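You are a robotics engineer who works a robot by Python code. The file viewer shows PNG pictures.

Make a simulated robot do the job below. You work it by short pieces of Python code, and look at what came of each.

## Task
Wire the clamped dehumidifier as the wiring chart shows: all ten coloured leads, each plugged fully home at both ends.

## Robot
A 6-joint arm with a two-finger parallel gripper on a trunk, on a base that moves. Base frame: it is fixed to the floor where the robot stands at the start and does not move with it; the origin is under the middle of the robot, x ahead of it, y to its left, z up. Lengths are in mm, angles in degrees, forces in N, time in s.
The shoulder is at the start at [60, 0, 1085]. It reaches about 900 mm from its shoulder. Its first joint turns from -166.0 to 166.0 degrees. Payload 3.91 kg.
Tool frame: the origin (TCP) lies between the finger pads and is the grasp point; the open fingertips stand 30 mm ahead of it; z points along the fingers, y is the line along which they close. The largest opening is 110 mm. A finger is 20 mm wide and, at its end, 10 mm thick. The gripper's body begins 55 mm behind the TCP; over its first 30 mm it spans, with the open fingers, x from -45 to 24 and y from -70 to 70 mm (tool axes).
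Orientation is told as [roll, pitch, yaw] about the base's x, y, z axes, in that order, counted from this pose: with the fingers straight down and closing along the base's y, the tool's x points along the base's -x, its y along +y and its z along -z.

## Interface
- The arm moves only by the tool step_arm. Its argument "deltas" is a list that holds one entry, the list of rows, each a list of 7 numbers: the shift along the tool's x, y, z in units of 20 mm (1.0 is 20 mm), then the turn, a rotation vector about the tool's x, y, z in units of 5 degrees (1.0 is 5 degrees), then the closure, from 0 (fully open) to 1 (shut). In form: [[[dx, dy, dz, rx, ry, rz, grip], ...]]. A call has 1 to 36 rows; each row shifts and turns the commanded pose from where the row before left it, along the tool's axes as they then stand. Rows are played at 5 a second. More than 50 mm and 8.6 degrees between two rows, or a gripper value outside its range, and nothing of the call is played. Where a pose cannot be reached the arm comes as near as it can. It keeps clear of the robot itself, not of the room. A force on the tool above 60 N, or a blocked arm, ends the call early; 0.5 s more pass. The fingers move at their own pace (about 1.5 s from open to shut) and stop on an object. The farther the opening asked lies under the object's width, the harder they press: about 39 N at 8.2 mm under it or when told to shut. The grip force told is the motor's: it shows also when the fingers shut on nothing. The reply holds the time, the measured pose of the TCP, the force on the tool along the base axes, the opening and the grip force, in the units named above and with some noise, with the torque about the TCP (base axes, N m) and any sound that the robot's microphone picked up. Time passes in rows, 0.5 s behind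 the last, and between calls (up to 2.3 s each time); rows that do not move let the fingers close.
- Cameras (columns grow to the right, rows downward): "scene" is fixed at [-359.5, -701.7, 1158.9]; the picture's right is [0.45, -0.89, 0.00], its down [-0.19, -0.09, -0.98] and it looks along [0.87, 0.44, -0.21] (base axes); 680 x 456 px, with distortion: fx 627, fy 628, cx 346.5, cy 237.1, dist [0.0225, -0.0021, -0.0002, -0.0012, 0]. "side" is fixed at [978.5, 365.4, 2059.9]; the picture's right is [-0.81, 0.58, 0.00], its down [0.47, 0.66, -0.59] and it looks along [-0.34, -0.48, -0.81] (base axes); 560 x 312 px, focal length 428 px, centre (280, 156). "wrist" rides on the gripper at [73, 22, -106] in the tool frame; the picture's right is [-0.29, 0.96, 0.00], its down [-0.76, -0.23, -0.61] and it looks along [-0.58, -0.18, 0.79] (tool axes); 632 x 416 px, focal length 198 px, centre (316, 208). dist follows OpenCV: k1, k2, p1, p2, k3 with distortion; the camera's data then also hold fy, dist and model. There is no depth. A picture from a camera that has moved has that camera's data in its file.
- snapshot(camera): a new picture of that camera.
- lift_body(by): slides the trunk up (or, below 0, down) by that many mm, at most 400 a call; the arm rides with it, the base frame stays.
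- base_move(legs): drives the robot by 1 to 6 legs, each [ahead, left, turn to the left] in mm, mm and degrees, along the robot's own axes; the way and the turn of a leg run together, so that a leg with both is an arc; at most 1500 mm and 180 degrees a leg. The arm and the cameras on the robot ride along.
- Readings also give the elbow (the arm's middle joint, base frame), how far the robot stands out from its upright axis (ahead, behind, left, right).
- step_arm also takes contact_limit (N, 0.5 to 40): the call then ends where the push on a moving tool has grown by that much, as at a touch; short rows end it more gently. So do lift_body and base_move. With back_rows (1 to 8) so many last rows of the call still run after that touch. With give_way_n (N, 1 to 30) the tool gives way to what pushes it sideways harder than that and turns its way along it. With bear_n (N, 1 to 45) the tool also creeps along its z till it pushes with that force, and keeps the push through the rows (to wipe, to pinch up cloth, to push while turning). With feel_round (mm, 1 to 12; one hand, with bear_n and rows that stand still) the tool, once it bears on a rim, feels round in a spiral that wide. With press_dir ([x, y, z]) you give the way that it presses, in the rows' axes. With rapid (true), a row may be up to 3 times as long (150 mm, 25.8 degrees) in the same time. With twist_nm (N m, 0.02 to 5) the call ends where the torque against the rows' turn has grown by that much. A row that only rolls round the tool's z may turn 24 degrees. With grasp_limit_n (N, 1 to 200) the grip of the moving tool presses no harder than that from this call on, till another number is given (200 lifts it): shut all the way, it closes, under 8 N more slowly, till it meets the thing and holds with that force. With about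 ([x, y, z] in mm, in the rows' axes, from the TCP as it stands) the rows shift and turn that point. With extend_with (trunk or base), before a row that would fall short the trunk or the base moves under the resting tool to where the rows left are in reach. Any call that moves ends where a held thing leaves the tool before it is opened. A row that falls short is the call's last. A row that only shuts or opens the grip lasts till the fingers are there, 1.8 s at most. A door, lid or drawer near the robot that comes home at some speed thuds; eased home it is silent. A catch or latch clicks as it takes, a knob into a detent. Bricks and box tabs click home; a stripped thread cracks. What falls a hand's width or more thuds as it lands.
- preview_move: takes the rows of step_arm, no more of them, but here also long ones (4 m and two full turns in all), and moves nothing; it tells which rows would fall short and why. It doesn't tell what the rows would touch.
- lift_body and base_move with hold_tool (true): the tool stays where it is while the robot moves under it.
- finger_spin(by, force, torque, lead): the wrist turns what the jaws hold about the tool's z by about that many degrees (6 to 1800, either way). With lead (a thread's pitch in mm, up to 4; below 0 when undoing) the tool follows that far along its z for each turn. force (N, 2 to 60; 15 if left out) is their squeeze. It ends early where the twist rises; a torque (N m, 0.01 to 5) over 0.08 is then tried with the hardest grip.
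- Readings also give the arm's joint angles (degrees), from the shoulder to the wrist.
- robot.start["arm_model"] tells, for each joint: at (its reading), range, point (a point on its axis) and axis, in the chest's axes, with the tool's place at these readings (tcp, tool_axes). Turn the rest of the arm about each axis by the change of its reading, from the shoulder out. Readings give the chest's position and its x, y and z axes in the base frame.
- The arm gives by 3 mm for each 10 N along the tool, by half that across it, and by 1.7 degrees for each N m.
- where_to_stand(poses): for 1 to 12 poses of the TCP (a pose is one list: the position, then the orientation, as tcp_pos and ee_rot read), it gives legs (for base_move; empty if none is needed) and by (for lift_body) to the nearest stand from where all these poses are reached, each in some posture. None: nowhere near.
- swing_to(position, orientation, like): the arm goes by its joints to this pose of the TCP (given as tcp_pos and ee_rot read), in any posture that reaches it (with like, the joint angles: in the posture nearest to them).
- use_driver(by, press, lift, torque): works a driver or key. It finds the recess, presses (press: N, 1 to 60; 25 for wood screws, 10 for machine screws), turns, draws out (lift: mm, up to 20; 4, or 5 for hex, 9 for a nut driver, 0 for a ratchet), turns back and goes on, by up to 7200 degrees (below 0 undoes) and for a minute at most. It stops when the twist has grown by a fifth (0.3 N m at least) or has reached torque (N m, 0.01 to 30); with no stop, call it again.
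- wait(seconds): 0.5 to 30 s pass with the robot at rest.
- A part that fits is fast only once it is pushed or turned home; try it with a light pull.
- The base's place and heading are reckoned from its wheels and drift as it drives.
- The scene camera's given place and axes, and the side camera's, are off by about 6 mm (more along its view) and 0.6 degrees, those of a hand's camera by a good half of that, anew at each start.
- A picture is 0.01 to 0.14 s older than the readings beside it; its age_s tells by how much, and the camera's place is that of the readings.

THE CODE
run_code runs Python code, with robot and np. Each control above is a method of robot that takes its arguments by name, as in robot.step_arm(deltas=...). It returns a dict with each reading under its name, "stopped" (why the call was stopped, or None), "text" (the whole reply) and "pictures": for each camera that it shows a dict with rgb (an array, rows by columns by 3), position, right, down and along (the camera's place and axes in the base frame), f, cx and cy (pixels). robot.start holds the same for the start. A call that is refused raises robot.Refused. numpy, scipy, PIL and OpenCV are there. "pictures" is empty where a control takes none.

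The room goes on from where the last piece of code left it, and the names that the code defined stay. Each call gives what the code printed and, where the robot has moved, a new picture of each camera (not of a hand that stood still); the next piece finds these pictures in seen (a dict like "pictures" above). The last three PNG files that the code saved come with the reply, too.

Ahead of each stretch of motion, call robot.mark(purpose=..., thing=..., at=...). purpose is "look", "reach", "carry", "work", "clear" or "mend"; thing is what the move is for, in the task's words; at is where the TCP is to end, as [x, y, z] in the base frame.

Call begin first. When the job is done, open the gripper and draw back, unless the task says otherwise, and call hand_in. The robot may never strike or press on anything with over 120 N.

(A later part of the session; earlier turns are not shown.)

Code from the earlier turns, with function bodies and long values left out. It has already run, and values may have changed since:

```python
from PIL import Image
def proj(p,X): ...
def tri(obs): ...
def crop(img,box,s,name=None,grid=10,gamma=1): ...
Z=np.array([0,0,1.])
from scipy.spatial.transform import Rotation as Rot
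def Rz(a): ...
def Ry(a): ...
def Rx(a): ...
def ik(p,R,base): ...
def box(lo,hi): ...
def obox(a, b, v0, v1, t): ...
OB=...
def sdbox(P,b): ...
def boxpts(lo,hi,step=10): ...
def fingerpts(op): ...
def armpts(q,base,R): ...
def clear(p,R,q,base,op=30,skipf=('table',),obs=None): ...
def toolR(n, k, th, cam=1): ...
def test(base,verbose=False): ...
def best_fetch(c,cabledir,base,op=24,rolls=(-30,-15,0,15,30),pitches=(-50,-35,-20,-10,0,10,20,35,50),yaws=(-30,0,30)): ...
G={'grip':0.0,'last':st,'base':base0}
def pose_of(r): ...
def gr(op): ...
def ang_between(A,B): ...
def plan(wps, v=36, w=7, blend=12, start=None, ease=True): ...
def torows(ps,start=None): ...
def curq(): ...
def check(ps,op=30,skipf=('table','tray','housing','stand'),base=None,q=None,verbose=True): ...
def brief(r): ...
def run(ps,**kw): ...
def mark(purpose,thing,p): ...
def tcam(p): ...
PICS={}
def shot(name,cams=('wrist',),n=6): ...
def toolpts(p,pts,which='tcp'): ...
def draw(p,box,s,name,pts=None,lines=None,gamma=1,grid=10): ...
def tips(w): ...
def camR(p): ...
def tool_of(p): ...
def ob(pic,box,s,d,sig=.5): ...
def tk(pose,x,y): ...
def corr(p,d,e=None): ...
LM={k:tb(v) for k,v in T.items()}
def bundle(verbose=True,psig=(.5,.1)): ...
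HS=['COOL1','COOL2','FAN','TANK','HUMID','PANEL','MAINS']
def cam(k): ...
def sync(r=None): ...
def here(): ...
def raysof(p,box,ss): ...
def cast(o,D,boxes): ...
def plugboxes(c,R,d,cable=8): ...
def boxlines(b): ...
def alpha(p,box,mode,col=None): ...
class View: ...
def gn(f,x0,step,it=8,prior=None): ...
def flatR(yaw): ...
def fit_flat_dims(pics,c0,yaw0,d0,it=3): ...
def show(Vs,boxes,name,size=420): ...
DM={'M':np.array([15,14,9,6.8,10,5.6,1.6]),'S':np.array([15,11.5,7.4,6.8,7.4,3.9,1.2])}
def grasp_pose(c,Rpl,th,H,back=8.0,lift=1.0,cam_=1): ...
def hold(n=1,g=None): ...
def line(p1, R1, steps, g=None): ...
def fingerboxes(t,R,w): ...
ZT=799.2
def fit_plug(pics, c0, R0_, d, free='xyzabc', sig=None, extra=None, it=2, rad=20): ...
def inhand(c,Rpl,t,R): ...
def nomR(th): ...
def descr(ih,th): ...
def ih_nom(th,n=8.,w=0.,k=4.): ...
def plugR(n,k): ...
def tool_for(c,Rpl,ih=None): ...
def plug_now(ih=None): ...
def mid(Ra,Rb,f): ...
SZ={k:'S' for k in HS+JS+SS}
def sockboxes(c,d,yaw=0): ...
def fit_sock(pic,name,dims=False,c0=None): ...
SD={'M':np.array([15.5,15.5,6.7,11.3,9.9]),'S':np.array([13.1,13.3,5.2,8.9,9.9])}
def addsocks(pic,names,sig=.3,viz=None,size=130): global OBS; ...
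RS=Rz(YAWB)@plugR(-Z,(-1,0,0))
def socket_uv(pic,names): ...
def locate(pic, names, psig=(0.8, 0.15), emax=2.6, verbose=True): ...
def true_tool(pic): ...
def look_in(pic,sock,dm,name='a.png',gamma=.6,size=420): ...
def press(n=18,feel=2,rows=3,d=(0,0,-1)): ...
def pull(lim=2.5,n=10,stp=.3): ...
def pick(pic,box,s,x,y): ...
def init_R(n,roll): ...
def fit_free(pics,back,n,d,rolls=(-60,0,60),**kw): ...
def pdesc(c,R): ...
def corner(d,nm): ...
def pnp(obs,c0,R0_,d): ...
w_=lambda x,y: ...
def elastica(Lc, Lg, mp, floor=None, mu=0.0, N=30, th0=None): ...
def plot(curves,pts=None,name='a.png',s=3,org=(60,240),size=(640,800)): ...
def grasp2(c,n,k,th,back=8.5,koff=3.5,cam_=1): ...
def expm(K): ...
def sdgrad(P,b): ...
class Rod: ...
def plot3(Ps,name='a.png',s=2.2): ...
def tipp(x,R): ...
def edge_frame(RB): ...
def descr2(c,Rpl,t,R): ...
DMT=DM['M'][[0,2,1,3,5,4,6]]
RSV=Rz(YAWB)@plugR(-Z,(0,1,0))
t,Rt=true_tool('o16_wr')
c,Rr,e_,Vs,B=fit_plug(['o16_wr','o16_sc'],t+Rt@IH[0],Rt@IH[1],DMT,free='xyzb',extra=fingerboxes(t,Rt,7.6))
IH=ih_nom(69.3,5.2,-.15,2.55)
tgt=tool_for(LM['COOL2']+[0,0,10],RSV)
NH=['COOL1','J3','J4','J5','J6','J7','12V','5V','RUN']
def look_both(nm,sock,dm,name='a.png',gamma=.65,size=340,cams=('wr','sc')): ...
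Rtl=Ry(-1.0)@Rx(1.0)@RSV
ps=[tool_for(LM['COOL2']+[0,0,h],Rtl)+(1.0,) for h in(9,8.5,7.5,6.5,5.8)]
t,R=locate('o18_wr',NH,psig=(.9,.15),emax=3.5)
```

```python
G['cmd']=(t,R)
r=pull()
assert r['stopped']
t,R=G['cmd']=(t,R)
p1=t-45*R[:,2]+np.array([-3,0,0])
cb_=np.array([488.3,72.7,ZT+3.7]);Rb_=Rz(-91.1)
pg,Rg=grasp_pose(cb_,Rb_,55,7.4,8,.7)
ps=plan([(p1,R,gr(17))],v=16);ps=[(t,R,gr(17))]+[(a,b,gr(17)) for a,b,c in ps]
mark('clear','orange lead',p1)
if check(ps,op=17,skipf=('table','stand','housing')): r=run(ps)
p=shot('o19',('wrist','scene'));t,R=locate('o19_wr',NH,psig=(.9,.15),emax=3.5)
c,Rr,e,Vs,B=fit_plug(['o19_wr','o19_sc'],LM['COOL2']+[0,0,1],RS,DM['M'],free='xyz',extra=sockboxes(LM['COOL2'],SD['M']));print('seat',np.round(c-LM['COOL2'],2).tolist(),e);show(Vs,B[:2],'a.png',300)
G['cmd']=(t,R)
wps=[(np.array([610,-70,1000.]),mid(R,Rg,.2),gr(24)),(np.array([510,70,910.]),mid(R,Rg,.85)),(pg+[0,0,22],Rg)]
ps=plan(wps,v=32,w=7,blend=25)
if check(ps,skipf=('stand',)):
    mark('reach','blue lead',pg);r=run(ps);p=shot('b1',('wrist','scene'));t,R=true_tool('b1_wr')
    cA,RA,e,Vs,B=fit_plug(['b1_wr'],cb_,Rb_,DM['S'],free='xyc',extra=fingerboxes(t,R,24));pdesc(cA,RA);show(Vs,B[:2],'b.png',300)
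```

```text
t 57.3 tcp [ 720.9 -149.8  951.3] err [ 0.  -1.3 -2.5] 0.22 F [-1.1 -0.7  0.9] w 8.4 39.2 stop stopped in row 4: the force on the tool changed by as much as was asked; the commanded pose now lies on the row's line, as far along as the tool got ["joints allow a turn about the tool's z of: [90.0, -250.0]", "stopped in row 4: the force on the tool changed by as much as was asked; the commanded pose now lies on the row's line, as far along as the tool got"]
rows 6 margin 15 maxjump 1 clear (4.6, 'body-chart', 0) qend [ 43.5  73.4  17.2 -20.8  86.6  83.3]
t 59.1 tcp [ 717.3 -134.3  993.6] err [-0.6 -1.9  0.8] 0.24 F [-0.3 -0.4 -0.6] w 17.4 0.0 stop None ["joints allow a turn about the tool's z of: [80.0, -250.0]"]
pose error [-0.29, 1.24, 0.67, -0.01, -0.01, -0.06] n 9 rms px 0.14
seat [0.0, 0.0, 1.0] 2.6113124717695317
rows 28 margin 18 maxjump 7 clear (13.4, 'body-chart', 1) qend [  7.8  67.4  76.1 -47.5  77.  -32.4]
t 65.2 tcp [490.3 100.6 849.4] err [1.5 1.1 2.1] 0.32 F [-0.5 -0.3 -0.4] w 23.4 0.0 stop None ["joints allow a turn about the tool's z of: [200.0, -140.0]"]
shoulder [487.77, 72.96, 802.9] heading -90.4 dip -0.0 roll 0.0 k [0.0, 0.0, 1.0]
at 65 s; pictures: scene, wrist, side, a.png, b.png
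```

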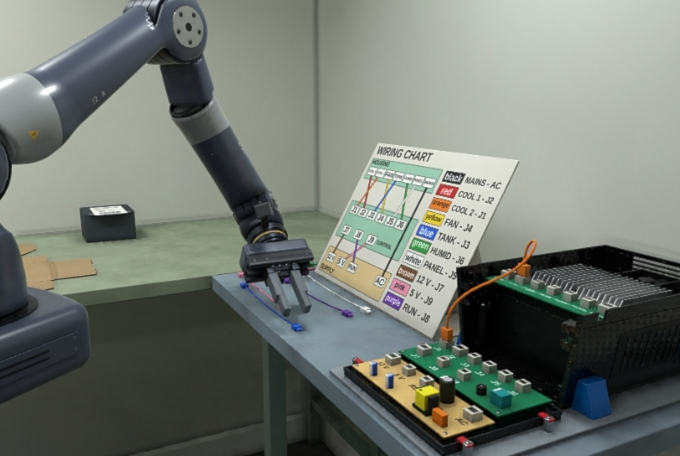

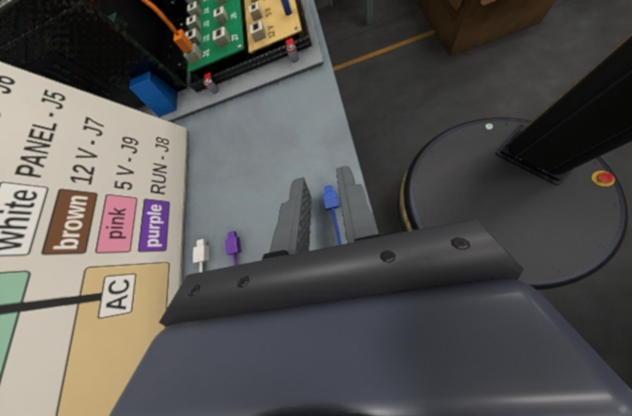

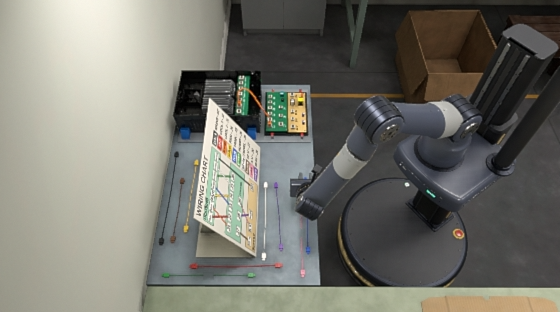

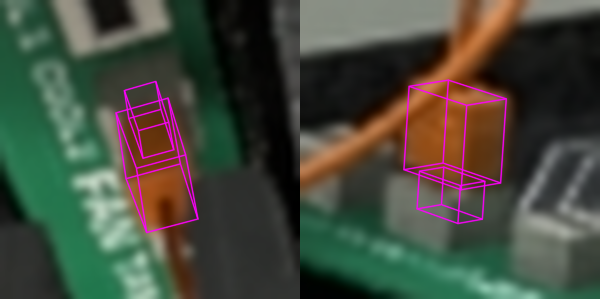

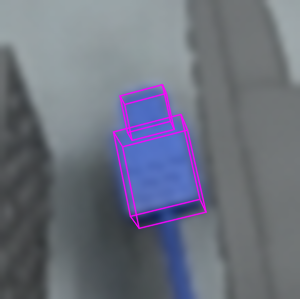

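```python
def seat(pics,sock,dm):
    # height of the shoulder over the rim, by a scan
    Vs=[View(cam(k),LM[sock]+[0,0,5],18) for k in pics];bx=lambda h:plugboxes(LM[sock]+[0,0,h],RS,dm)+sockboxes(LM[sock],SD[SZ[sock]])
    for v in Vs: v.setmask(bx(1.5),2,2.5)
    hs=np.arange(-1,5.1,.25);es=[np.mean(np.concatenate([np.abs(v.res(bx(h))) for v in Vs])) for h in hs];return hs[int(np.argmin(es))]
print('seats',seat(['b1_sc'],'J1',DM['M']),seat(['b1_sc'],'COOL2',DM['M']))
def pick_flat(cA,RA,th,dm,t,R,nm,op=22,back=8.,lift=.5):
    pg,Rg=grasp_pose(cA,RA,th,dm[2],back,lift);G['cmd']=(t,R)
    ps=line(pg,Rg,[4,5,5,4,2.5,1.5,.8,.5],gr(op))
    r=run(ps+[ps[-1]],contact_limit=2.5)
    p0,R_=G['cmd'];up=[0,0,.4] if r['stopped'] else [0,0,0]
    r=run([(p0+up,R_,1.0)]*2)
    shot(nm,('wrist','scene'));t,R=true_tool(nm+'_wr')
    c0=t+R@ih_nom(th,back,0,dm[2]/2-lift)[0]
    c,Rr,e,Vs,B=fit_plug([nm+'_wr',nm+'_sc'],c0,R@nomR(th),dm,free='xyz',extra=fingerboxes(t,R,r['gripper_width']-.6));print('fit',c,round(e,2),'C1 z',round((t+R@[-10,0,30])[2],1))
    ih=descr2(c,Rr,t,R);show(Vs,B[:2]+B[3:5],'a.png',400);return ih
ih=pick_flat(cA,RA,55,DM['S'],t,R,'b2')
```

```text
seats 1.25 1.0
t 67.2 tcp [490.3  97.8 825.5] err [ 2.4 -2.   0.4] 0.13 F [-0.6  0.5  3.1] w 22.3 0.1 stop stopped in row 8: the force on the tool changed by as much as was asked; the commanded pose now lies on the row's line, as far along as the tool got ["joints allow a turn about the tool's z of: [200.0, -140.0]", "stopped in row 8: the force on the tool changed by as much as was asked; the commanded pose now lies on the row's line, as far along as the tool got"]
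t 68.8 tcp [488.5  97.4 825.2] err [-1.9 -0.5 -0.7] 0.0 F [0.5 0.3 1.8] w 10.5 39.8 stop None ["joints allow a turn about the tool's z of: [200.0, -140.0]"]
fit [487.6  71.4 803.2] 1.47 C1 z 800.1
theta 55.0 shoulder from C1 [7.58, 0.03, 3.02] y in plug axes [0.0, -1.0, 0.0]
at 69 s; pictures: scene, wrist, side, a.png
```

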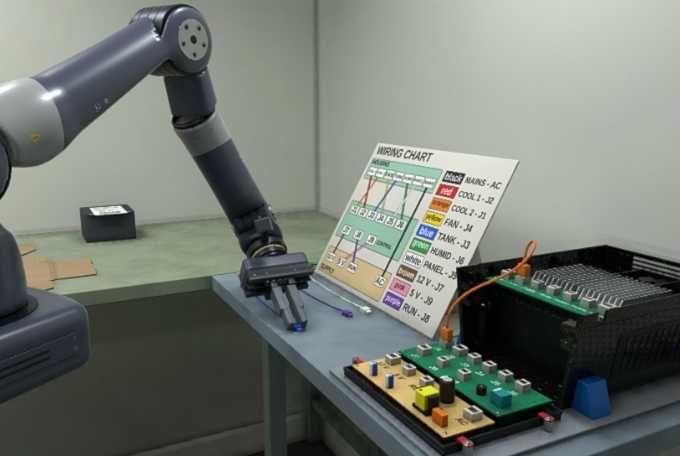

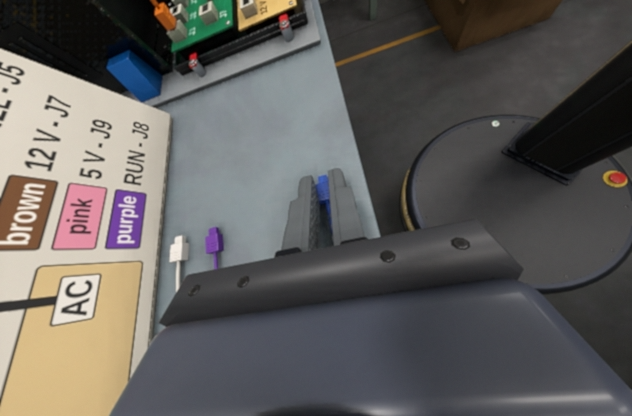

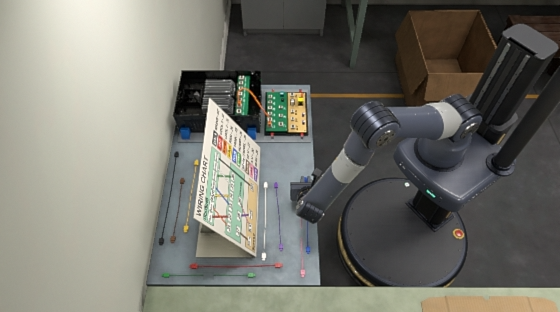

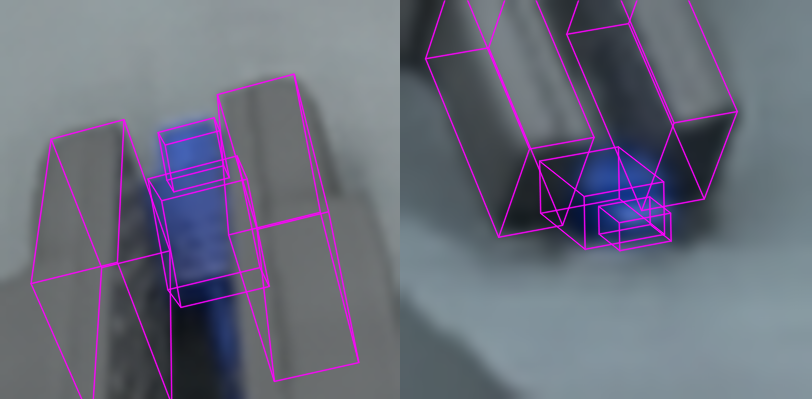

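```python
IH=ih_nom(55,7.7,0.05,3.4)
G['cmd']=here();c,Rr=plug_now()
RN=plugR(-Z,(0,-1,0))
wps=[tool_for(c+[0,-12,25],Rr),tool_for([492,-20,860],mid(Rr,RN,.45)),tool_for([497,-105,878],RN),tool_for([545,-180,885],mid(RN,RS,.5)),tool_for(LM['J3']+[0,0,24],RS)]
ps=plan(wps,v=24,w=7,blend=15)
if check(ps,op=11,skipf=('table','stand')):
    mark('carry','blue lead',wps[-1][0]);r=run(ps);p=shot('b3',('wrist','scene','side'));print(plug_now()[0])
    crop(PICS['b3_sc']['rgb'],(290,250,530,410),5,'b.png')
```

```text
rows 29 margin 37 maxjump 13 clear (26.9, 'body-table', 0) qend [ 64.2  54.   82.8  54.8  19.5 -77. ]
t 75.8 tcp [ 591.1 -199.9  884. ] err [-0.6 -1.  -3.7] 0.46 F [-0.   0.4  0.5] w 10.5 38.8 stop None ["joints allow a turn about the tool's z of: [250.0, -90.0]"]
[ 615.1 -199.4  859.9]
at 76 s; pictures: scene, wrist, side, b.png
```

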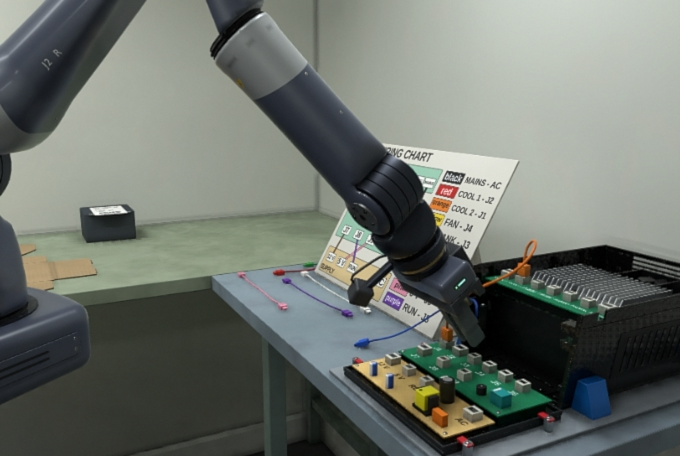

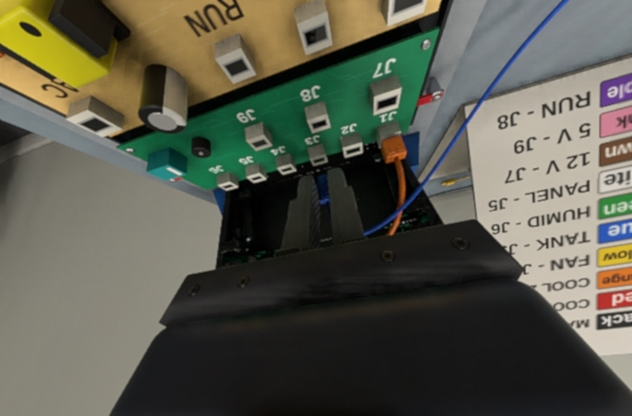

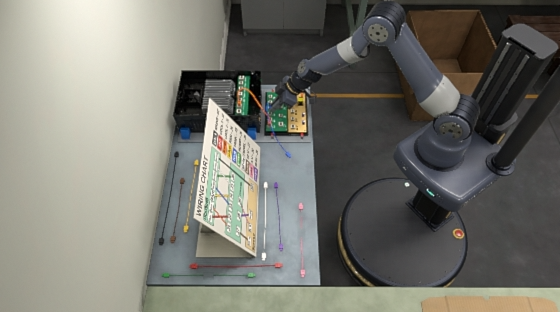

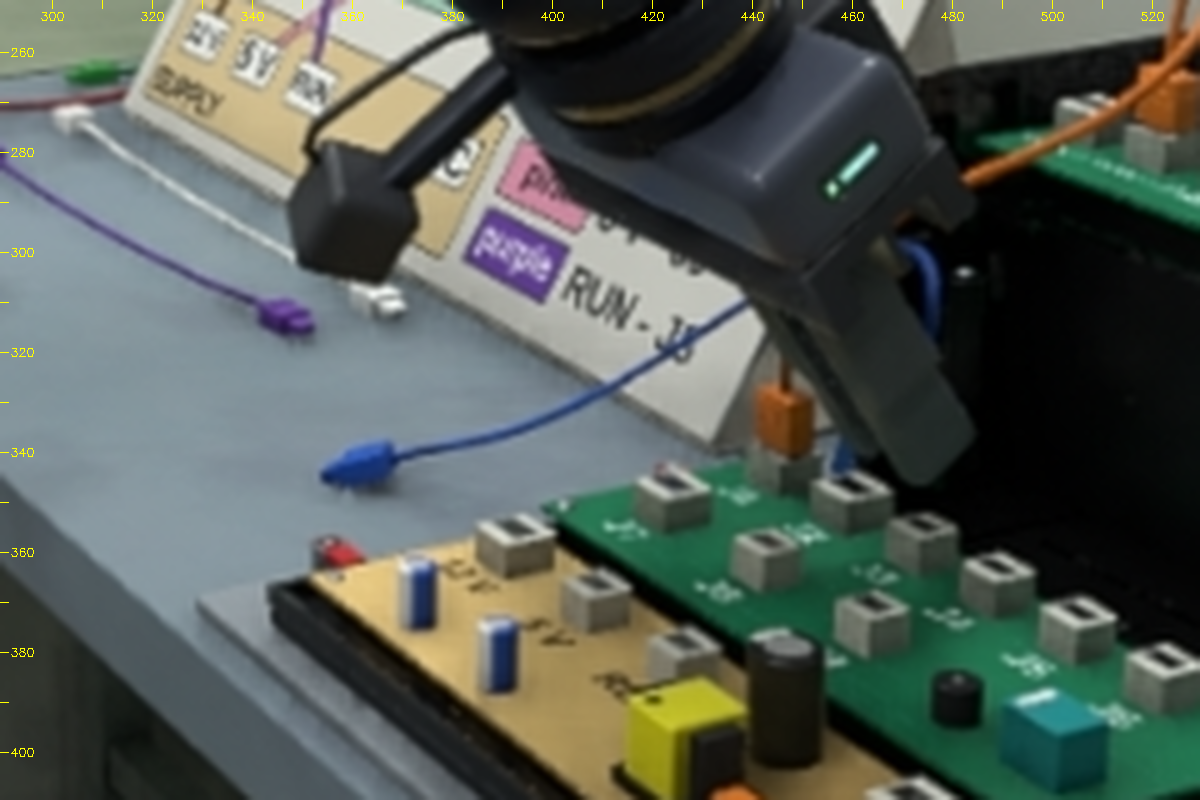

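```python
USED={'J1','COOL2'}
def vis_socks(pic,exclude=()):
    p=cam(pic);t,R=true_tool(pic);occ=fingerboxes(t,R,PICS[pic]['w']+1)+[(t+R@np.array([0,0,-82.]),np.array([25,71,28]),R),OB['hwallL']];out=[]
    for k in SZ:
        if k in USED or k in exclude: continue
        X=LM[k]+np.array([[a,b,0] for a in(-6,6) for b in(-6,6)]);d=X-p['position']
        if (d@p['along']).min()<20: continue
        q=proj(p,X)
        if q.min()<6 or q[:,0].max()>626 or q[:,1].max()>410: continue
        if -d[0,2]/np.linalg.norm(d[0])<.22: continue
        if (cast(p['position'],d,occ)[:]>0).any() and k not in(): 
            lab=cast(p['position'],d,occ[:-1])
            if (lab>0).any() or (p['position'][1]>-108 and (cast(p['position'],d,occ[-1:])>0).any() and LM[k][0]>640): continue
        out.append(k)
    return out
def loc(nm,sock=None,cams=('wrist','scene'),psig=(.9,.15)):
    shot(nm,cams);names=vis_socks(nm+'_wr',(sock,));return locate(nm+'_wr',names,psig=psig,emax=3.5)
def rel(t,R,sock,Rs):
    d=t+R@IH[0]-LM[sock];print(sock,'plug - socket',np.round(d,2).tolist(),np.degrees(Rot.from_matrix(R@IH[1]@Rs.T).as_rotvec()));return d
def to_rim(sock,Rs,nm,dm,h=10):
    tgt=tool_for(LM[sock]+[0,0,h],Rs);d=np.linalg.norm(tgt[0]-G['cmd'][0])
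    r=run(line(*tgt,[3,6,6,5,3,1.5] if d>18 else [3,5,4,2]),contact_limit=4)
    t,R=loc(nm,sock);rel(t,R,sock,Rs);G['cmd']=(t,R);look_both(nm,sock,dm);return r
def seat_plug(sock,Rs,nm,dm,thing,n=15,feel=2):
    mark('work',thing,tool_for(LM[sock]+[0,0,1],Rs)[0])
    r=run([tool_for(LM[sock]+[0,0,h],Rs)+(1.0,) for h in(9,8.4,7.5,6.6,5.9)],contact_limit=4)
    r=press(n,feel);snap='snap' in r['text']
    t,R=loc(nm,sock);d=rel(t,R,sock,Rs);G['cmd']=(t,R);look_both(nm,sock,dm,'b.png');return snap,d
t,R=locate('b3_wr',vis_socks('b3_wr'),psig=(.9,.15),emax=3.5);rel(t,R,'J3',RS);G['cmd']=(t,R)
to_rim('J3',RS,'b4',DM['S'])
```

```text
pose error [-1.2, 0.51, -0.96, 0.01, -0.02, -0.09] n 8 rms px 0.07
J3 plug - socket [0.26, 0.23, 21.85] [ 0.4 -0.2 -0.1]
t 77.1 tcp [ 591.1 -197.8  874.2] err [-0.6  1.1  0.5] 0.1 F [ 0.7 -0.5 -0.6] w 10.5 38.9 stop None ["joints allow a turn about the tool's z of: [250.0, -90.0]"]
pose error [-1.25, 1.65, -0.41, 0.02, -0.07, -0.08] n 9 rms px 0.14
J3 plug - socket [-0.19, 0.66, 10.18] [-0.1  0.1 -0.1]
at 77 s; pictures: scene, wrist, side, a.png
```

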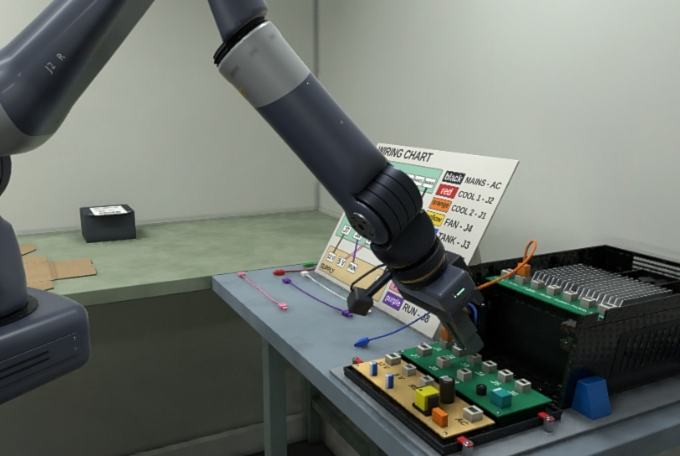

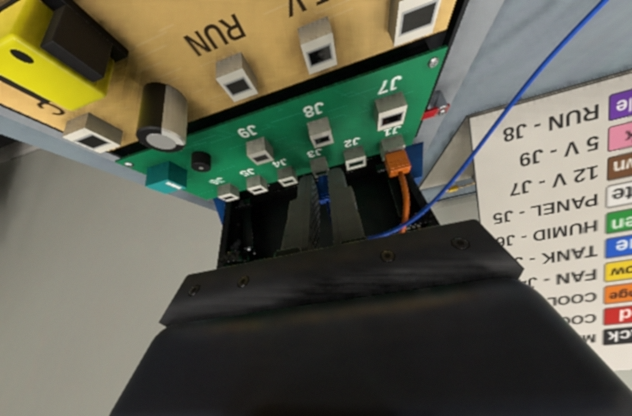

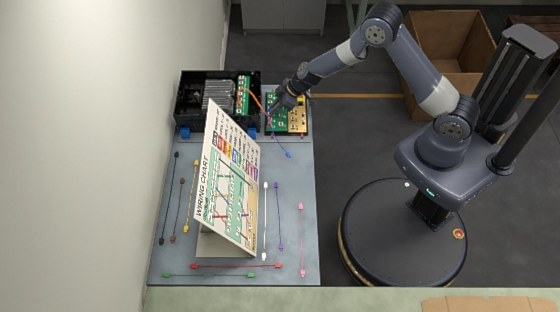

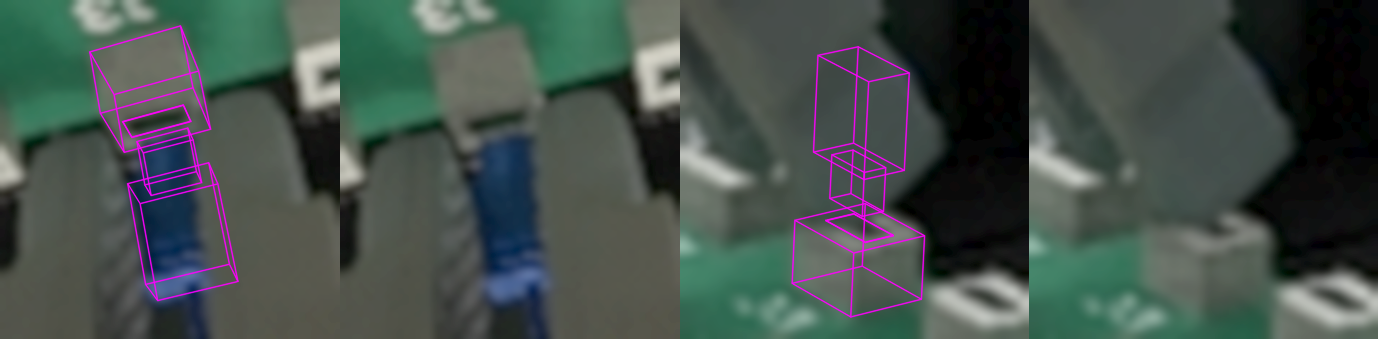

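```python
def pull(dz=1.3):
    p0,R=G['cmd'];g=G['grip'];r=run([(p0+[0,0,dz*f],R,g) for f in(.5,1,1,1,1)])
    f=r.get('mean force');print('pull force',f);return f
snap,d=seat_plug('J3',RS,'b5',DM['S'],'blue lead')
if snap: pull()
```

```text
t 78.6 tcp [ 591.7 -199.1  870.9] err [ 0.  -0.1  1.3] 0.19 F [ 1.  -0.2  1.7] w 10.5 38.7 stop None ["joints allow a turn about the tool's z of: [250.0, -90.0]"]
t 81.5 tcp [ 591.8 -199.8  864.1] err [ 0.1 -0.8 -5.5] 1.71 F [-1.7  1.5  1.6] w 10.8 38.7 stop stopped in row 3: it sank and bears again, or is held from two sides; the commanded pose is now the measured one ['mean force: [0.06, 0.54, 7.8]', "joints allow a turn about the tool's z of: [260.0, -80.0]", 'the tool went since the first touch: [-1.0, 0.0, -5.9]', 'heard: snap', 'stopped in row 3: it sank and bears again, or is held from two sides; the commanded pose is now the measured one']
pose error [0.35, 1.35, -0.57, 0.03, -0.0, -0.1] n 10 rms px 0.12
J3 plug - socket [0.39, -0.24, -0.28] [-0.1 -1.7  0.1]
t 82.6 tcp [ 591.9 -199.8  864.2] err [ 0.6 -0.6  0.2] 0.33 F [-1.6  0.7 -1.3] w 10.8 38.6 stop None ['mean force: [-0.5, 1.51, -0.61]', "joints allow a turn about the tool's z of: [260.0, -80.0]"]
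pull force [-0.5, 1.51, -0.61]
at 83 s; pictures: scene, wrist, side, b.png
```

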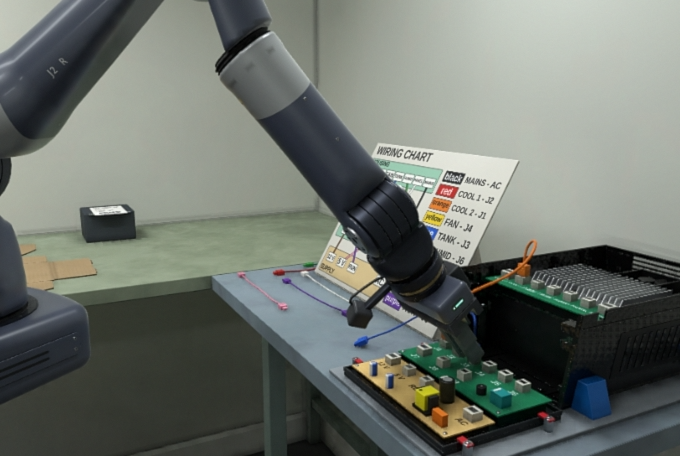

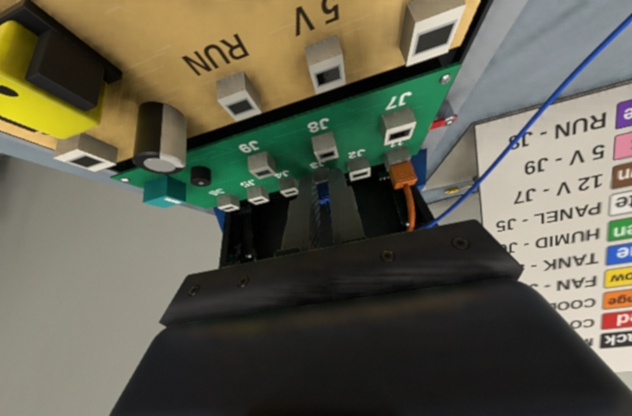

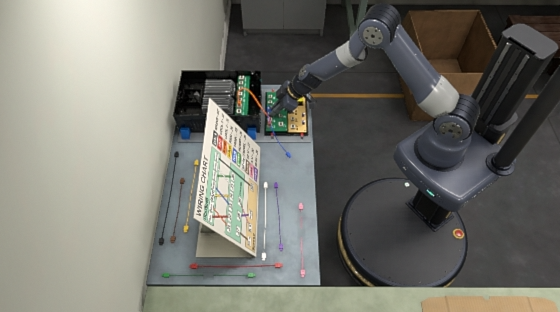

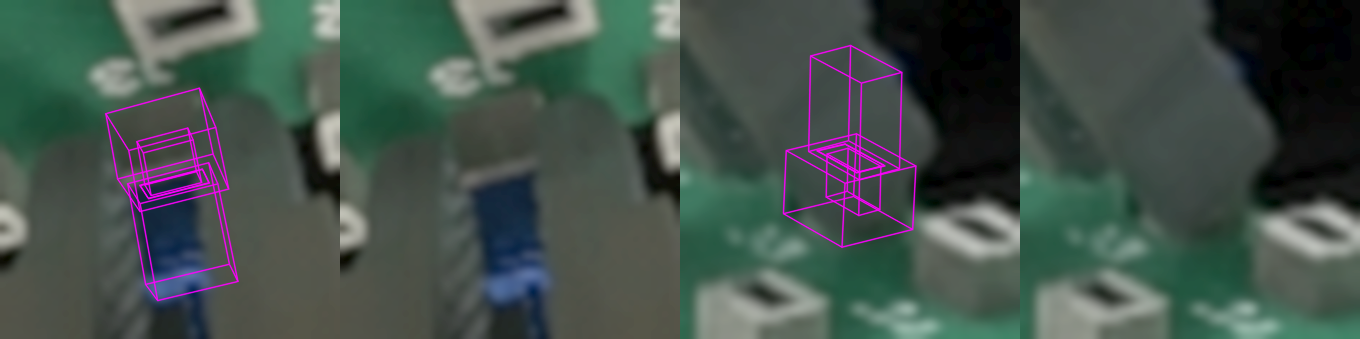

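```python
f=pull(1.6)
assert f[2]<-1.5
t,R=G['cmd'];t=t-[0,0,2.2]
def release(t,R,op,thing,back=38,side=(-8,0,0),v=16):
    p1=t-back*R[:,2]+np.array(side,float);mark('clear',thing,p1)
    ps=[(t,R,G['grip']),(t,R,gr(op))]+[(a,b,gr(op)) for a,b,c in plan([(p1,R)],v=v,start=(t,R))]
    return run(ps)
release(t,R,18,'blue lead');USED.add('J3')
t,R=loc('b6',None,('wrist','scene','side'))
print('seats',seat(['b6_wr'],'J3',DM['S']),seat(['b6_wr'],'J1',DM['M']),seat(['b6_sc'],'J3',DM['S']))
p=PICS['b6_wr'];a=crop(p['rgb'],(295,130,415,195),8,gamma=.7);b=crop(PICS['b6_sc']['rgb'],(435,320,495,372),10);Image.fromarray(np.hstack([a,b])).save('a.png')
a=crop(p['rgb'],(540,0,632,70),6);b=crop(PICS['b6_sc']['rgb'],(340,325,390,360),12);c=crop(PICS['b6_si']['rgb'],(270,135,305,170),12);Image.fromarray(np.hstack([a,b,c])).save('b.png')
```

```text
t 83.7 tcp [ 592.  -199.9  864.4] err [ 0.7 -0.7 -1.2] 0.46 F [-0.9  1.3 -5. ] w 10.8 38.6 stop None ['mean force: [-0.7, 1.3, -5.65]', "joints allow a turn about the tool's z of: [260.0, -80.0]"]
pull force [-0.7, 1.3, -5.65]
t 85.7 tcp [ 561.  -199.9  894.2] err [ 0.4 -0.8  0.3] 0.28 F [ 0.9 -0.4  0.5] w 17.4 0.0 stop None ["joints allow a turn about the tool's z of: [260.0, -80.0]"]
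pose error [0.42, -0.71, -1.7, 0.01, -0.04, -0.02] n 11 rms px 0.1
seats -0.25 1.25 0.0
at 86 s; pictures: scene, wrist, side, a.png, b.png
```

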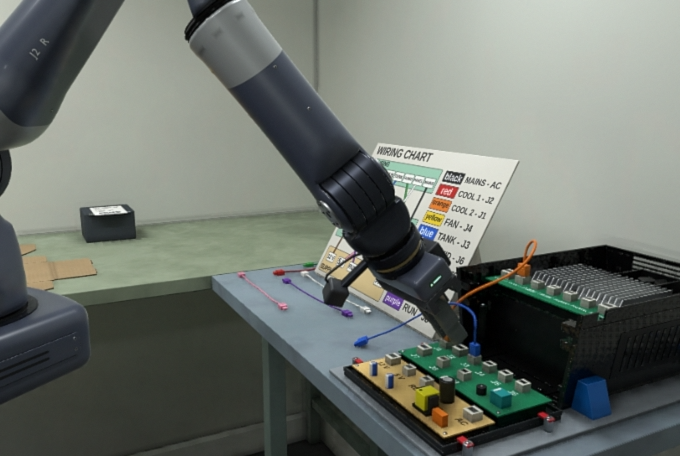

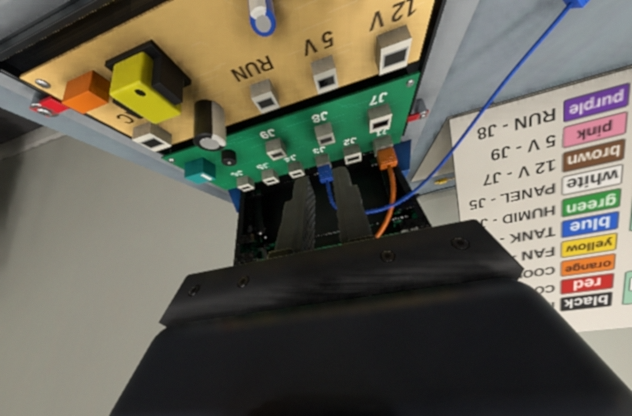

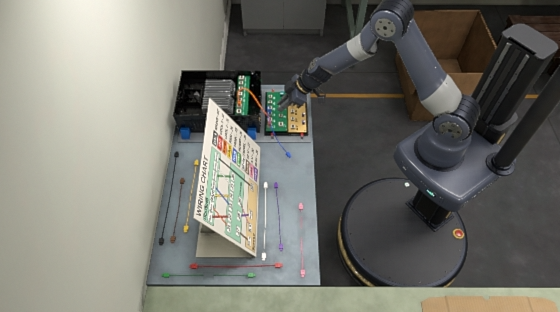

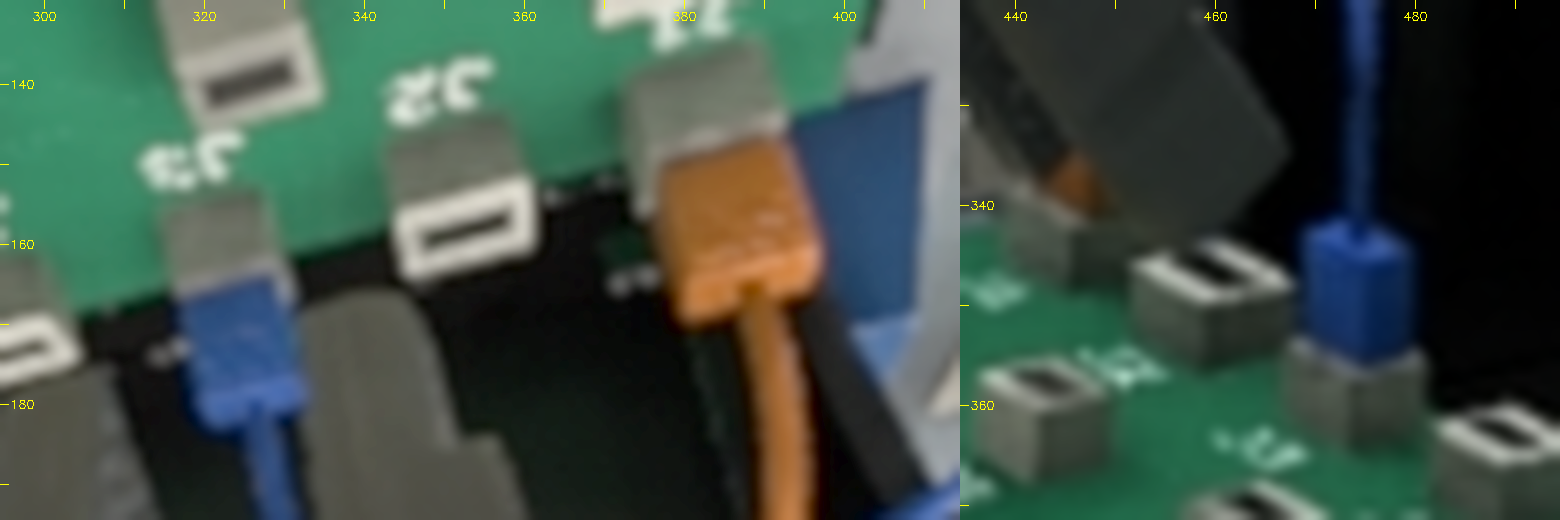

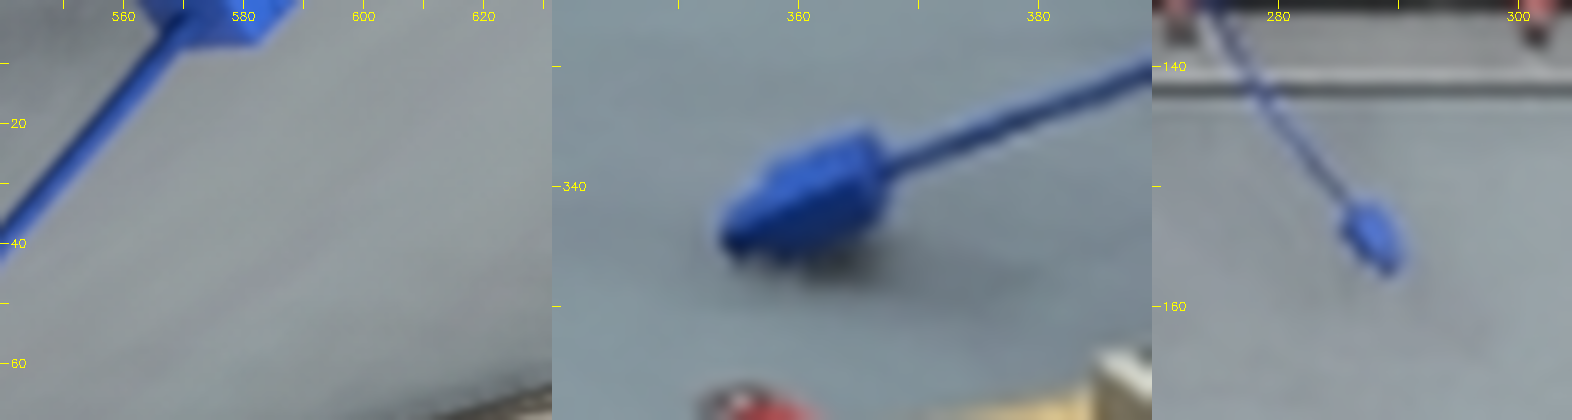

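```python
back,e1=tri([pick('b6_wr',(540,0),6,180,18),pick('b6_sc',(340,325),12,882-552,173)]);tip,e2=tri([pick('b6_si',(270,135),12,1390-1152,268),pick('b6_sc',(340,325),12,728-552,240)]);print(back,e1,tip,e2)
cB,RB,e,Vs,B=fit_free(['b6_sc','b6_si'],back,tip-back,DM['S'],rolls=(-25,0,25));a=show(Vs,B[:2],'a.png',300)
Rf=init_R(RB[:,0],0);pg,Rg=grasp2(cB,Rf[:,0],Rf[:,2],55,8,3.0)
G['cmd']=(t,R)
wps=[(t+[-25,35,25],mid(R,Rg,.2)),(np.array([530,-70,915.]),mid(R,Rg,.7),gr(24)),(pg+[0,0,32],Rg)]
ps=plan(wps,v=26,w=7,blend=15)
if check(ps,skipf=('stand',)):
    mark('reach','blue lead',pg);r=run(ps);p=shot('b7',('wrist','scene'));t,R=true_tool('b7_wr')
    cB,RB,e,Vs,B=fit_plug(['b7_wr','b7_sc'],cB,RB,DM['S'],extra=fingerboxes(t,R,24),sig=[3,3,3,20,10,10]);pdesc(cB,RB);print(e);show(Vs,B[:2],'b.png',400)
```

```text
[551.  -35.2 811.9] [0.3, 0.3] [539.6 -20.4 800.6] [1.3, 1.3]
errs [np.float64(1.87), np.float64(1.88), np.float64(1.91)]
shoulder [543.11, -24.01, 803.28] heading 125.4 dip 32.3 roll -20.2 k [-0.57, 0.21, 0.79]
rows 14 margin 43 maxjump 23 clear (37.5, 'finger-table', 13) qend [49.1 62.4 63.8 15.4 71.9 33.9]
t 89.0 tcp [550.1 -33.8 870. ] err [ 0.7 -1.   1.4] 0.29 F [ 0.3 -0.8 -0.2] w 22.6 0.0 stop None ["joints allow a turn about the tool's z of: [130.0, -200.0]"]
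shoulder [543.44, -23.11, 802.79] heading 132.6 dip 28.9 roll -17.1 k [-0.53, 0.14, 0.84]
1.3523009802101007
at 89 s; pictures: scene, wrist, side, a.png, b.png
```

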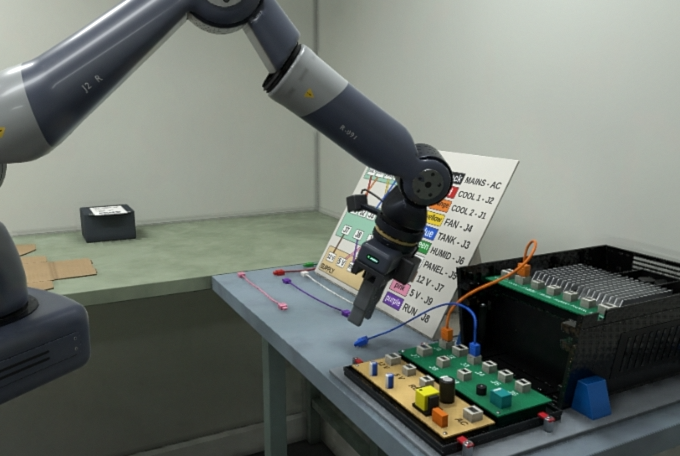

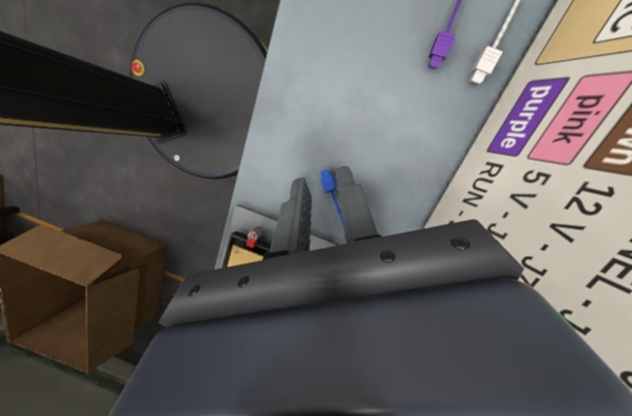

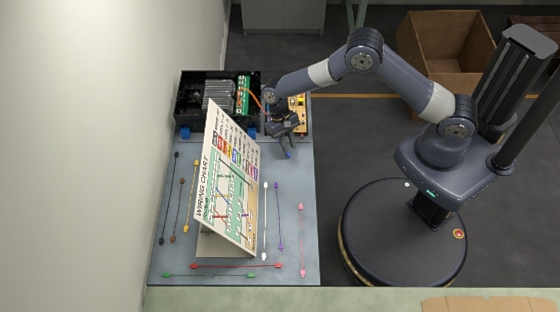

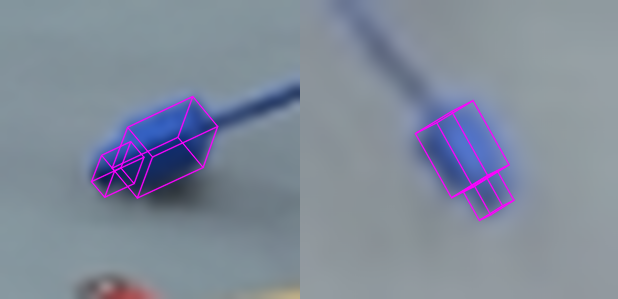

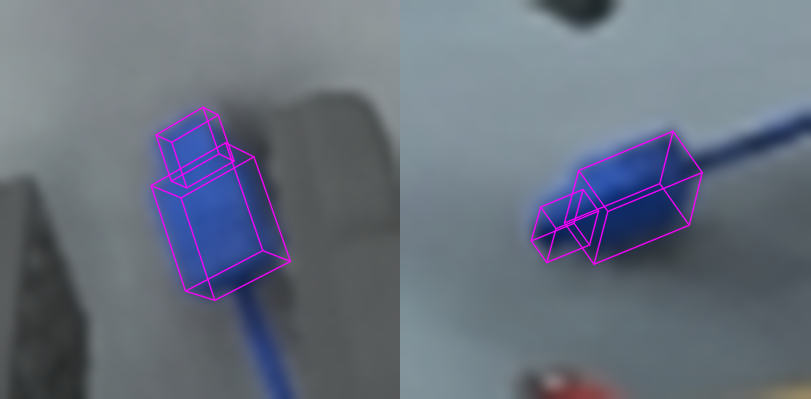

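```python
def verts(c,R,d): return np.array([c+R@corner(d,a+b+e) for a in'rfn' for b in'+-' for e in'+-'])
def fit_rest(pics,c0,R0_,d,zs=None,extra=None,sig=(3,3,3,25,12,12),it=2,shift=.6):
    # pose fit with a small image shift allowed per fixed camera; zs: height of what the plug rests on
    Vs=[View(cam(k),c0-4*R0_[:,0],20) for k in pics];ex=extra or [];P0=[v.p['position'].copy() for v in Vs];m=len(Vs)-1
    pose=lambda x:(c0+R0_@x[:3],R0_@Rot.from_rotvec(np.radians(x[3:6])).as_matrix())
    bx=lambda x:plugboxes(*pose(x),d)+ex
    def setp(x):
        for i in range(m): v=Vs[i+1];v.p['position']=P0[i+1]+x[6+2*i]*v.p['right']+x[7+2*i]*v.p['down']
    def f(x): setp(x);return np.concatenate([v.res(bx(x)) for v in Vs])
    def prior(x):
        o=[x[:6]/np.array(sig)*3,x[6:]/shift*4]
        if zs is not None: o.append(np.full(9,(verts(*pose(x),d)[:,2].min()-zs)/.5*1.5))
        return np.concatenate(o)
    x=np.zeros(6+2*m)
    for j in range(it):
        setp(x)
        for v in Vs: v.setmask(bx(x),2)
        x,e=gn(f,x,[.25,.25,.25,2,1.5,1.5]+[.25]*(2*m),7,prior=prior)
    setp(x);c,R=pose(x);return c,R,e,Vs,bx(x)
outs=[fit_rest(['b7_wr','b7_sc'],cB+[0,0,1],init_R(RB[:,0],ro),DM['S'],ZT,fingerboxes(t,R,24)) for ro in(-20,0)]
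for o in outs: pdesc(*o[:2]);print(o[2],verts(o[0],o[1],DM['S'])[:,2].min())
o=min(outs,key=lambda o:o[2]);cB,RB=o[:2];show(o[3],o[4][:2],'a.png',400)
pg,Rg=grasp2(cB,RB[:,0],RB[:,2],55,8.3,3.0);q=ik(pg,Rg,G['base'])[0];print(q,clear(pg,Rg,q,G['base'],19,skipf=('stand',)))
```

```text
shoulder [543.51, -22.92, 804.31] heading 132.7 dip 29.3 roll -16.2 k [-0.52, 0.16, 0.84]
1.4043888844833055 798.4535273924587
shoulder [543.6, -22.83, 804.85] heading 132.5 dip 30.2 roll -16.4 k [-0.53, 0.17, 0.83]
1.405096637683481 798.9106835981871
[52.2 66.8 63.3 22.8 70.3  7.8] (np.float64(1.623949604513541), 'finger-table')
at 89 s; pictures: a.png
```

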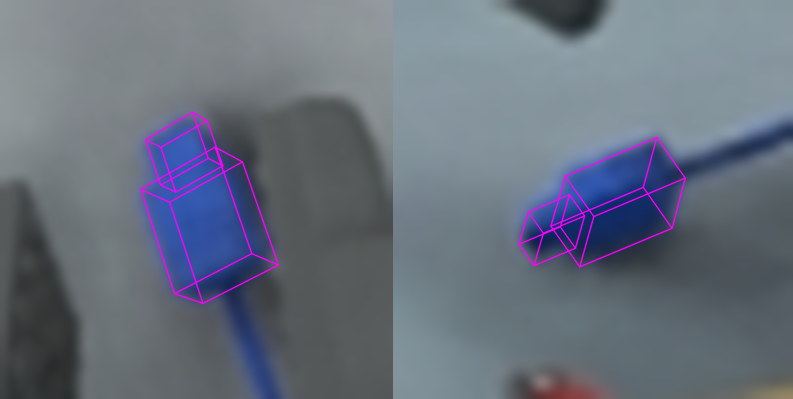

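```python
def pick_free(cB,Rpl,th,dm,t,R,nm,op=19,back=8.3,koff=3.0,via=None):
    pg,Rg=grasp2(cB,Rpl[:,0],Rpl[:,2],th,back,koff);G['cmd']=(t,R)
    d=np.linalg.norm(pg-t);steps=[4,5,5,5,5,4,2.5,1.5,.8] if d>26 else [4,5,5,4,2.5,1.5,.8]
    ps=line(pg,Rg,steps,gr(op));check(ps,skipf=('stand',))
    r=run(ps+[ps[-1]],contact_limit=2.5)
    p0,R_=G['cmd'];up=[0,0,.4] if r['stopped'] else [0,0,0]
    r=run([(p0+up,R_,1.0)]*2)
    return fit_hand(nm,th,dm,back,koff,r['gripper_width'])
def fit_hand(nm,th,dm,back,koff,w,free='xyzb'):
    shot(nm,('wrist','scene'));t,R=true_tool(nm+'_wr');c0=t+R@ih_nom(th,back,0,koff)[0]
    c,Rr,e,Vs,B=fit_plug([nm+'_wr',nm+'_sc'],c0,R@nomR(th),dm,free=free,extra=fingerboxes(t,R,w-.6),sig=[2,1,1.5,3,3,3]);print('fit',c,round(e,2))
    ih=descr2(c,Rr,t,R);show(Vs,B[:2]+B[3:5],'a.png',400);return ih
ih=pick_free(cB,RB@Rx(2.5),55,DM['S'],t,R,'b8')
```

```text
rows 9 margin 43 maxjump 3 clear (2.3, 'finger-table', 8) qend [51.6 66.9 62.7 21.4 70.8 11. ]
t 91.1 tcp [548.1 -36.9 835.5] err [-0.4 -0.8 -1.1] 0.38 F [0.7 0.5 0. ] w 18.7 0.1 stop None ["joints allow a turn about the tool's z of: [160.0, -180.0]"]
t 91.9 tcp [547.9 -36.5 836. ] err [-0.5 -0.4 -0.6] 0.52 F [-0.6  0.5  0. ] w 11.0 39.2 stop None ['mean force: [0.18, -0.16, 0.18]', "joints allow a turn about the tool's z of: [160.0, -180.0]"]
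fit [543.6 -23.1 801.5] 1.15
theta 58.3 shoulder from C1 [8.62, 0.51, 1.15] y in plug axes [-0.0, -1.0, 0.0]
at 92 s; pictures: scene, wrist, side, a.png
```

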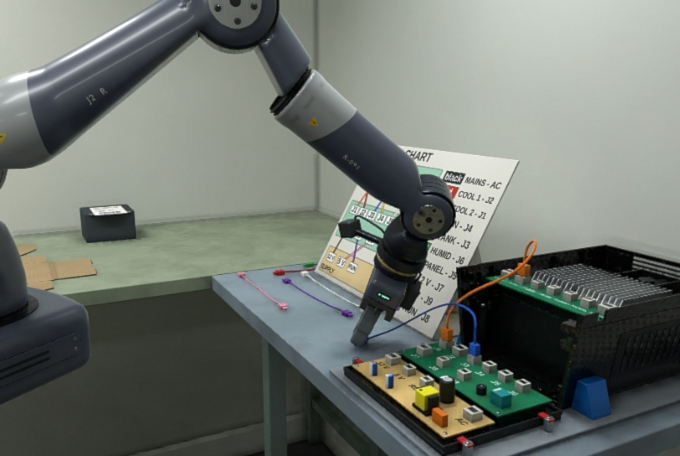

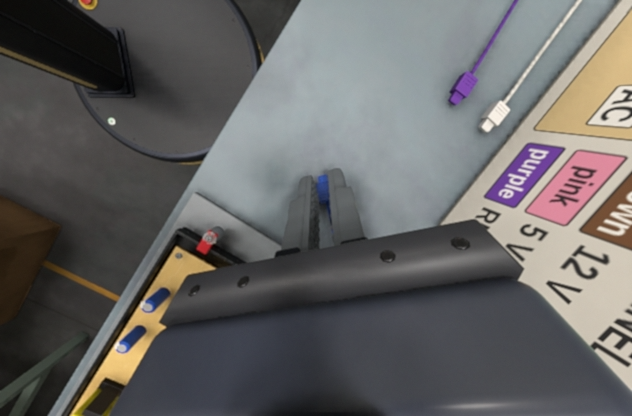

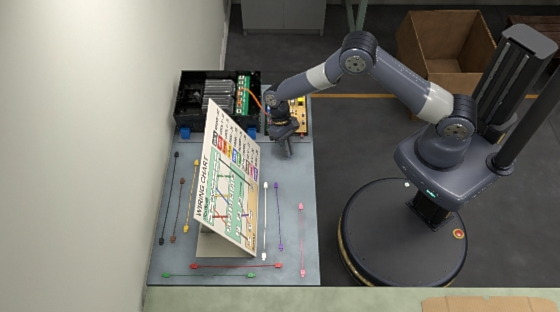

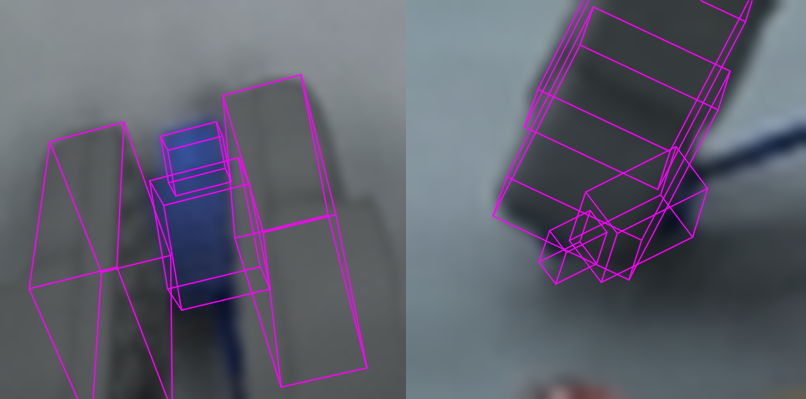

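```python
IH=ih_nom(55,7.6,.2,3.1)
from scipy.interpolate import CubicSpline
COL={'orange':lambda I:(I[...,0]>1.35*I[...,1])&(I[...,1]>1.15*I[...,2])&(I[...,0]>60),'blue':lambda I:(I[...,2]>1.5*I[...,0])&(I[...,2]>1.3*I[...,1])&(I[...,2]>45)}
a=crop(PICS['b7_sc']['rgb'],(430,225,560,365),5,gamma=.8);b=crop(PICS['b6_si']['rgb'],(225,80,295,150),10,gamma=.8);Image.fromarray(np.hstack([a,b])).save('a.png')
```

```text
at 92 s; pictures: a.png
```

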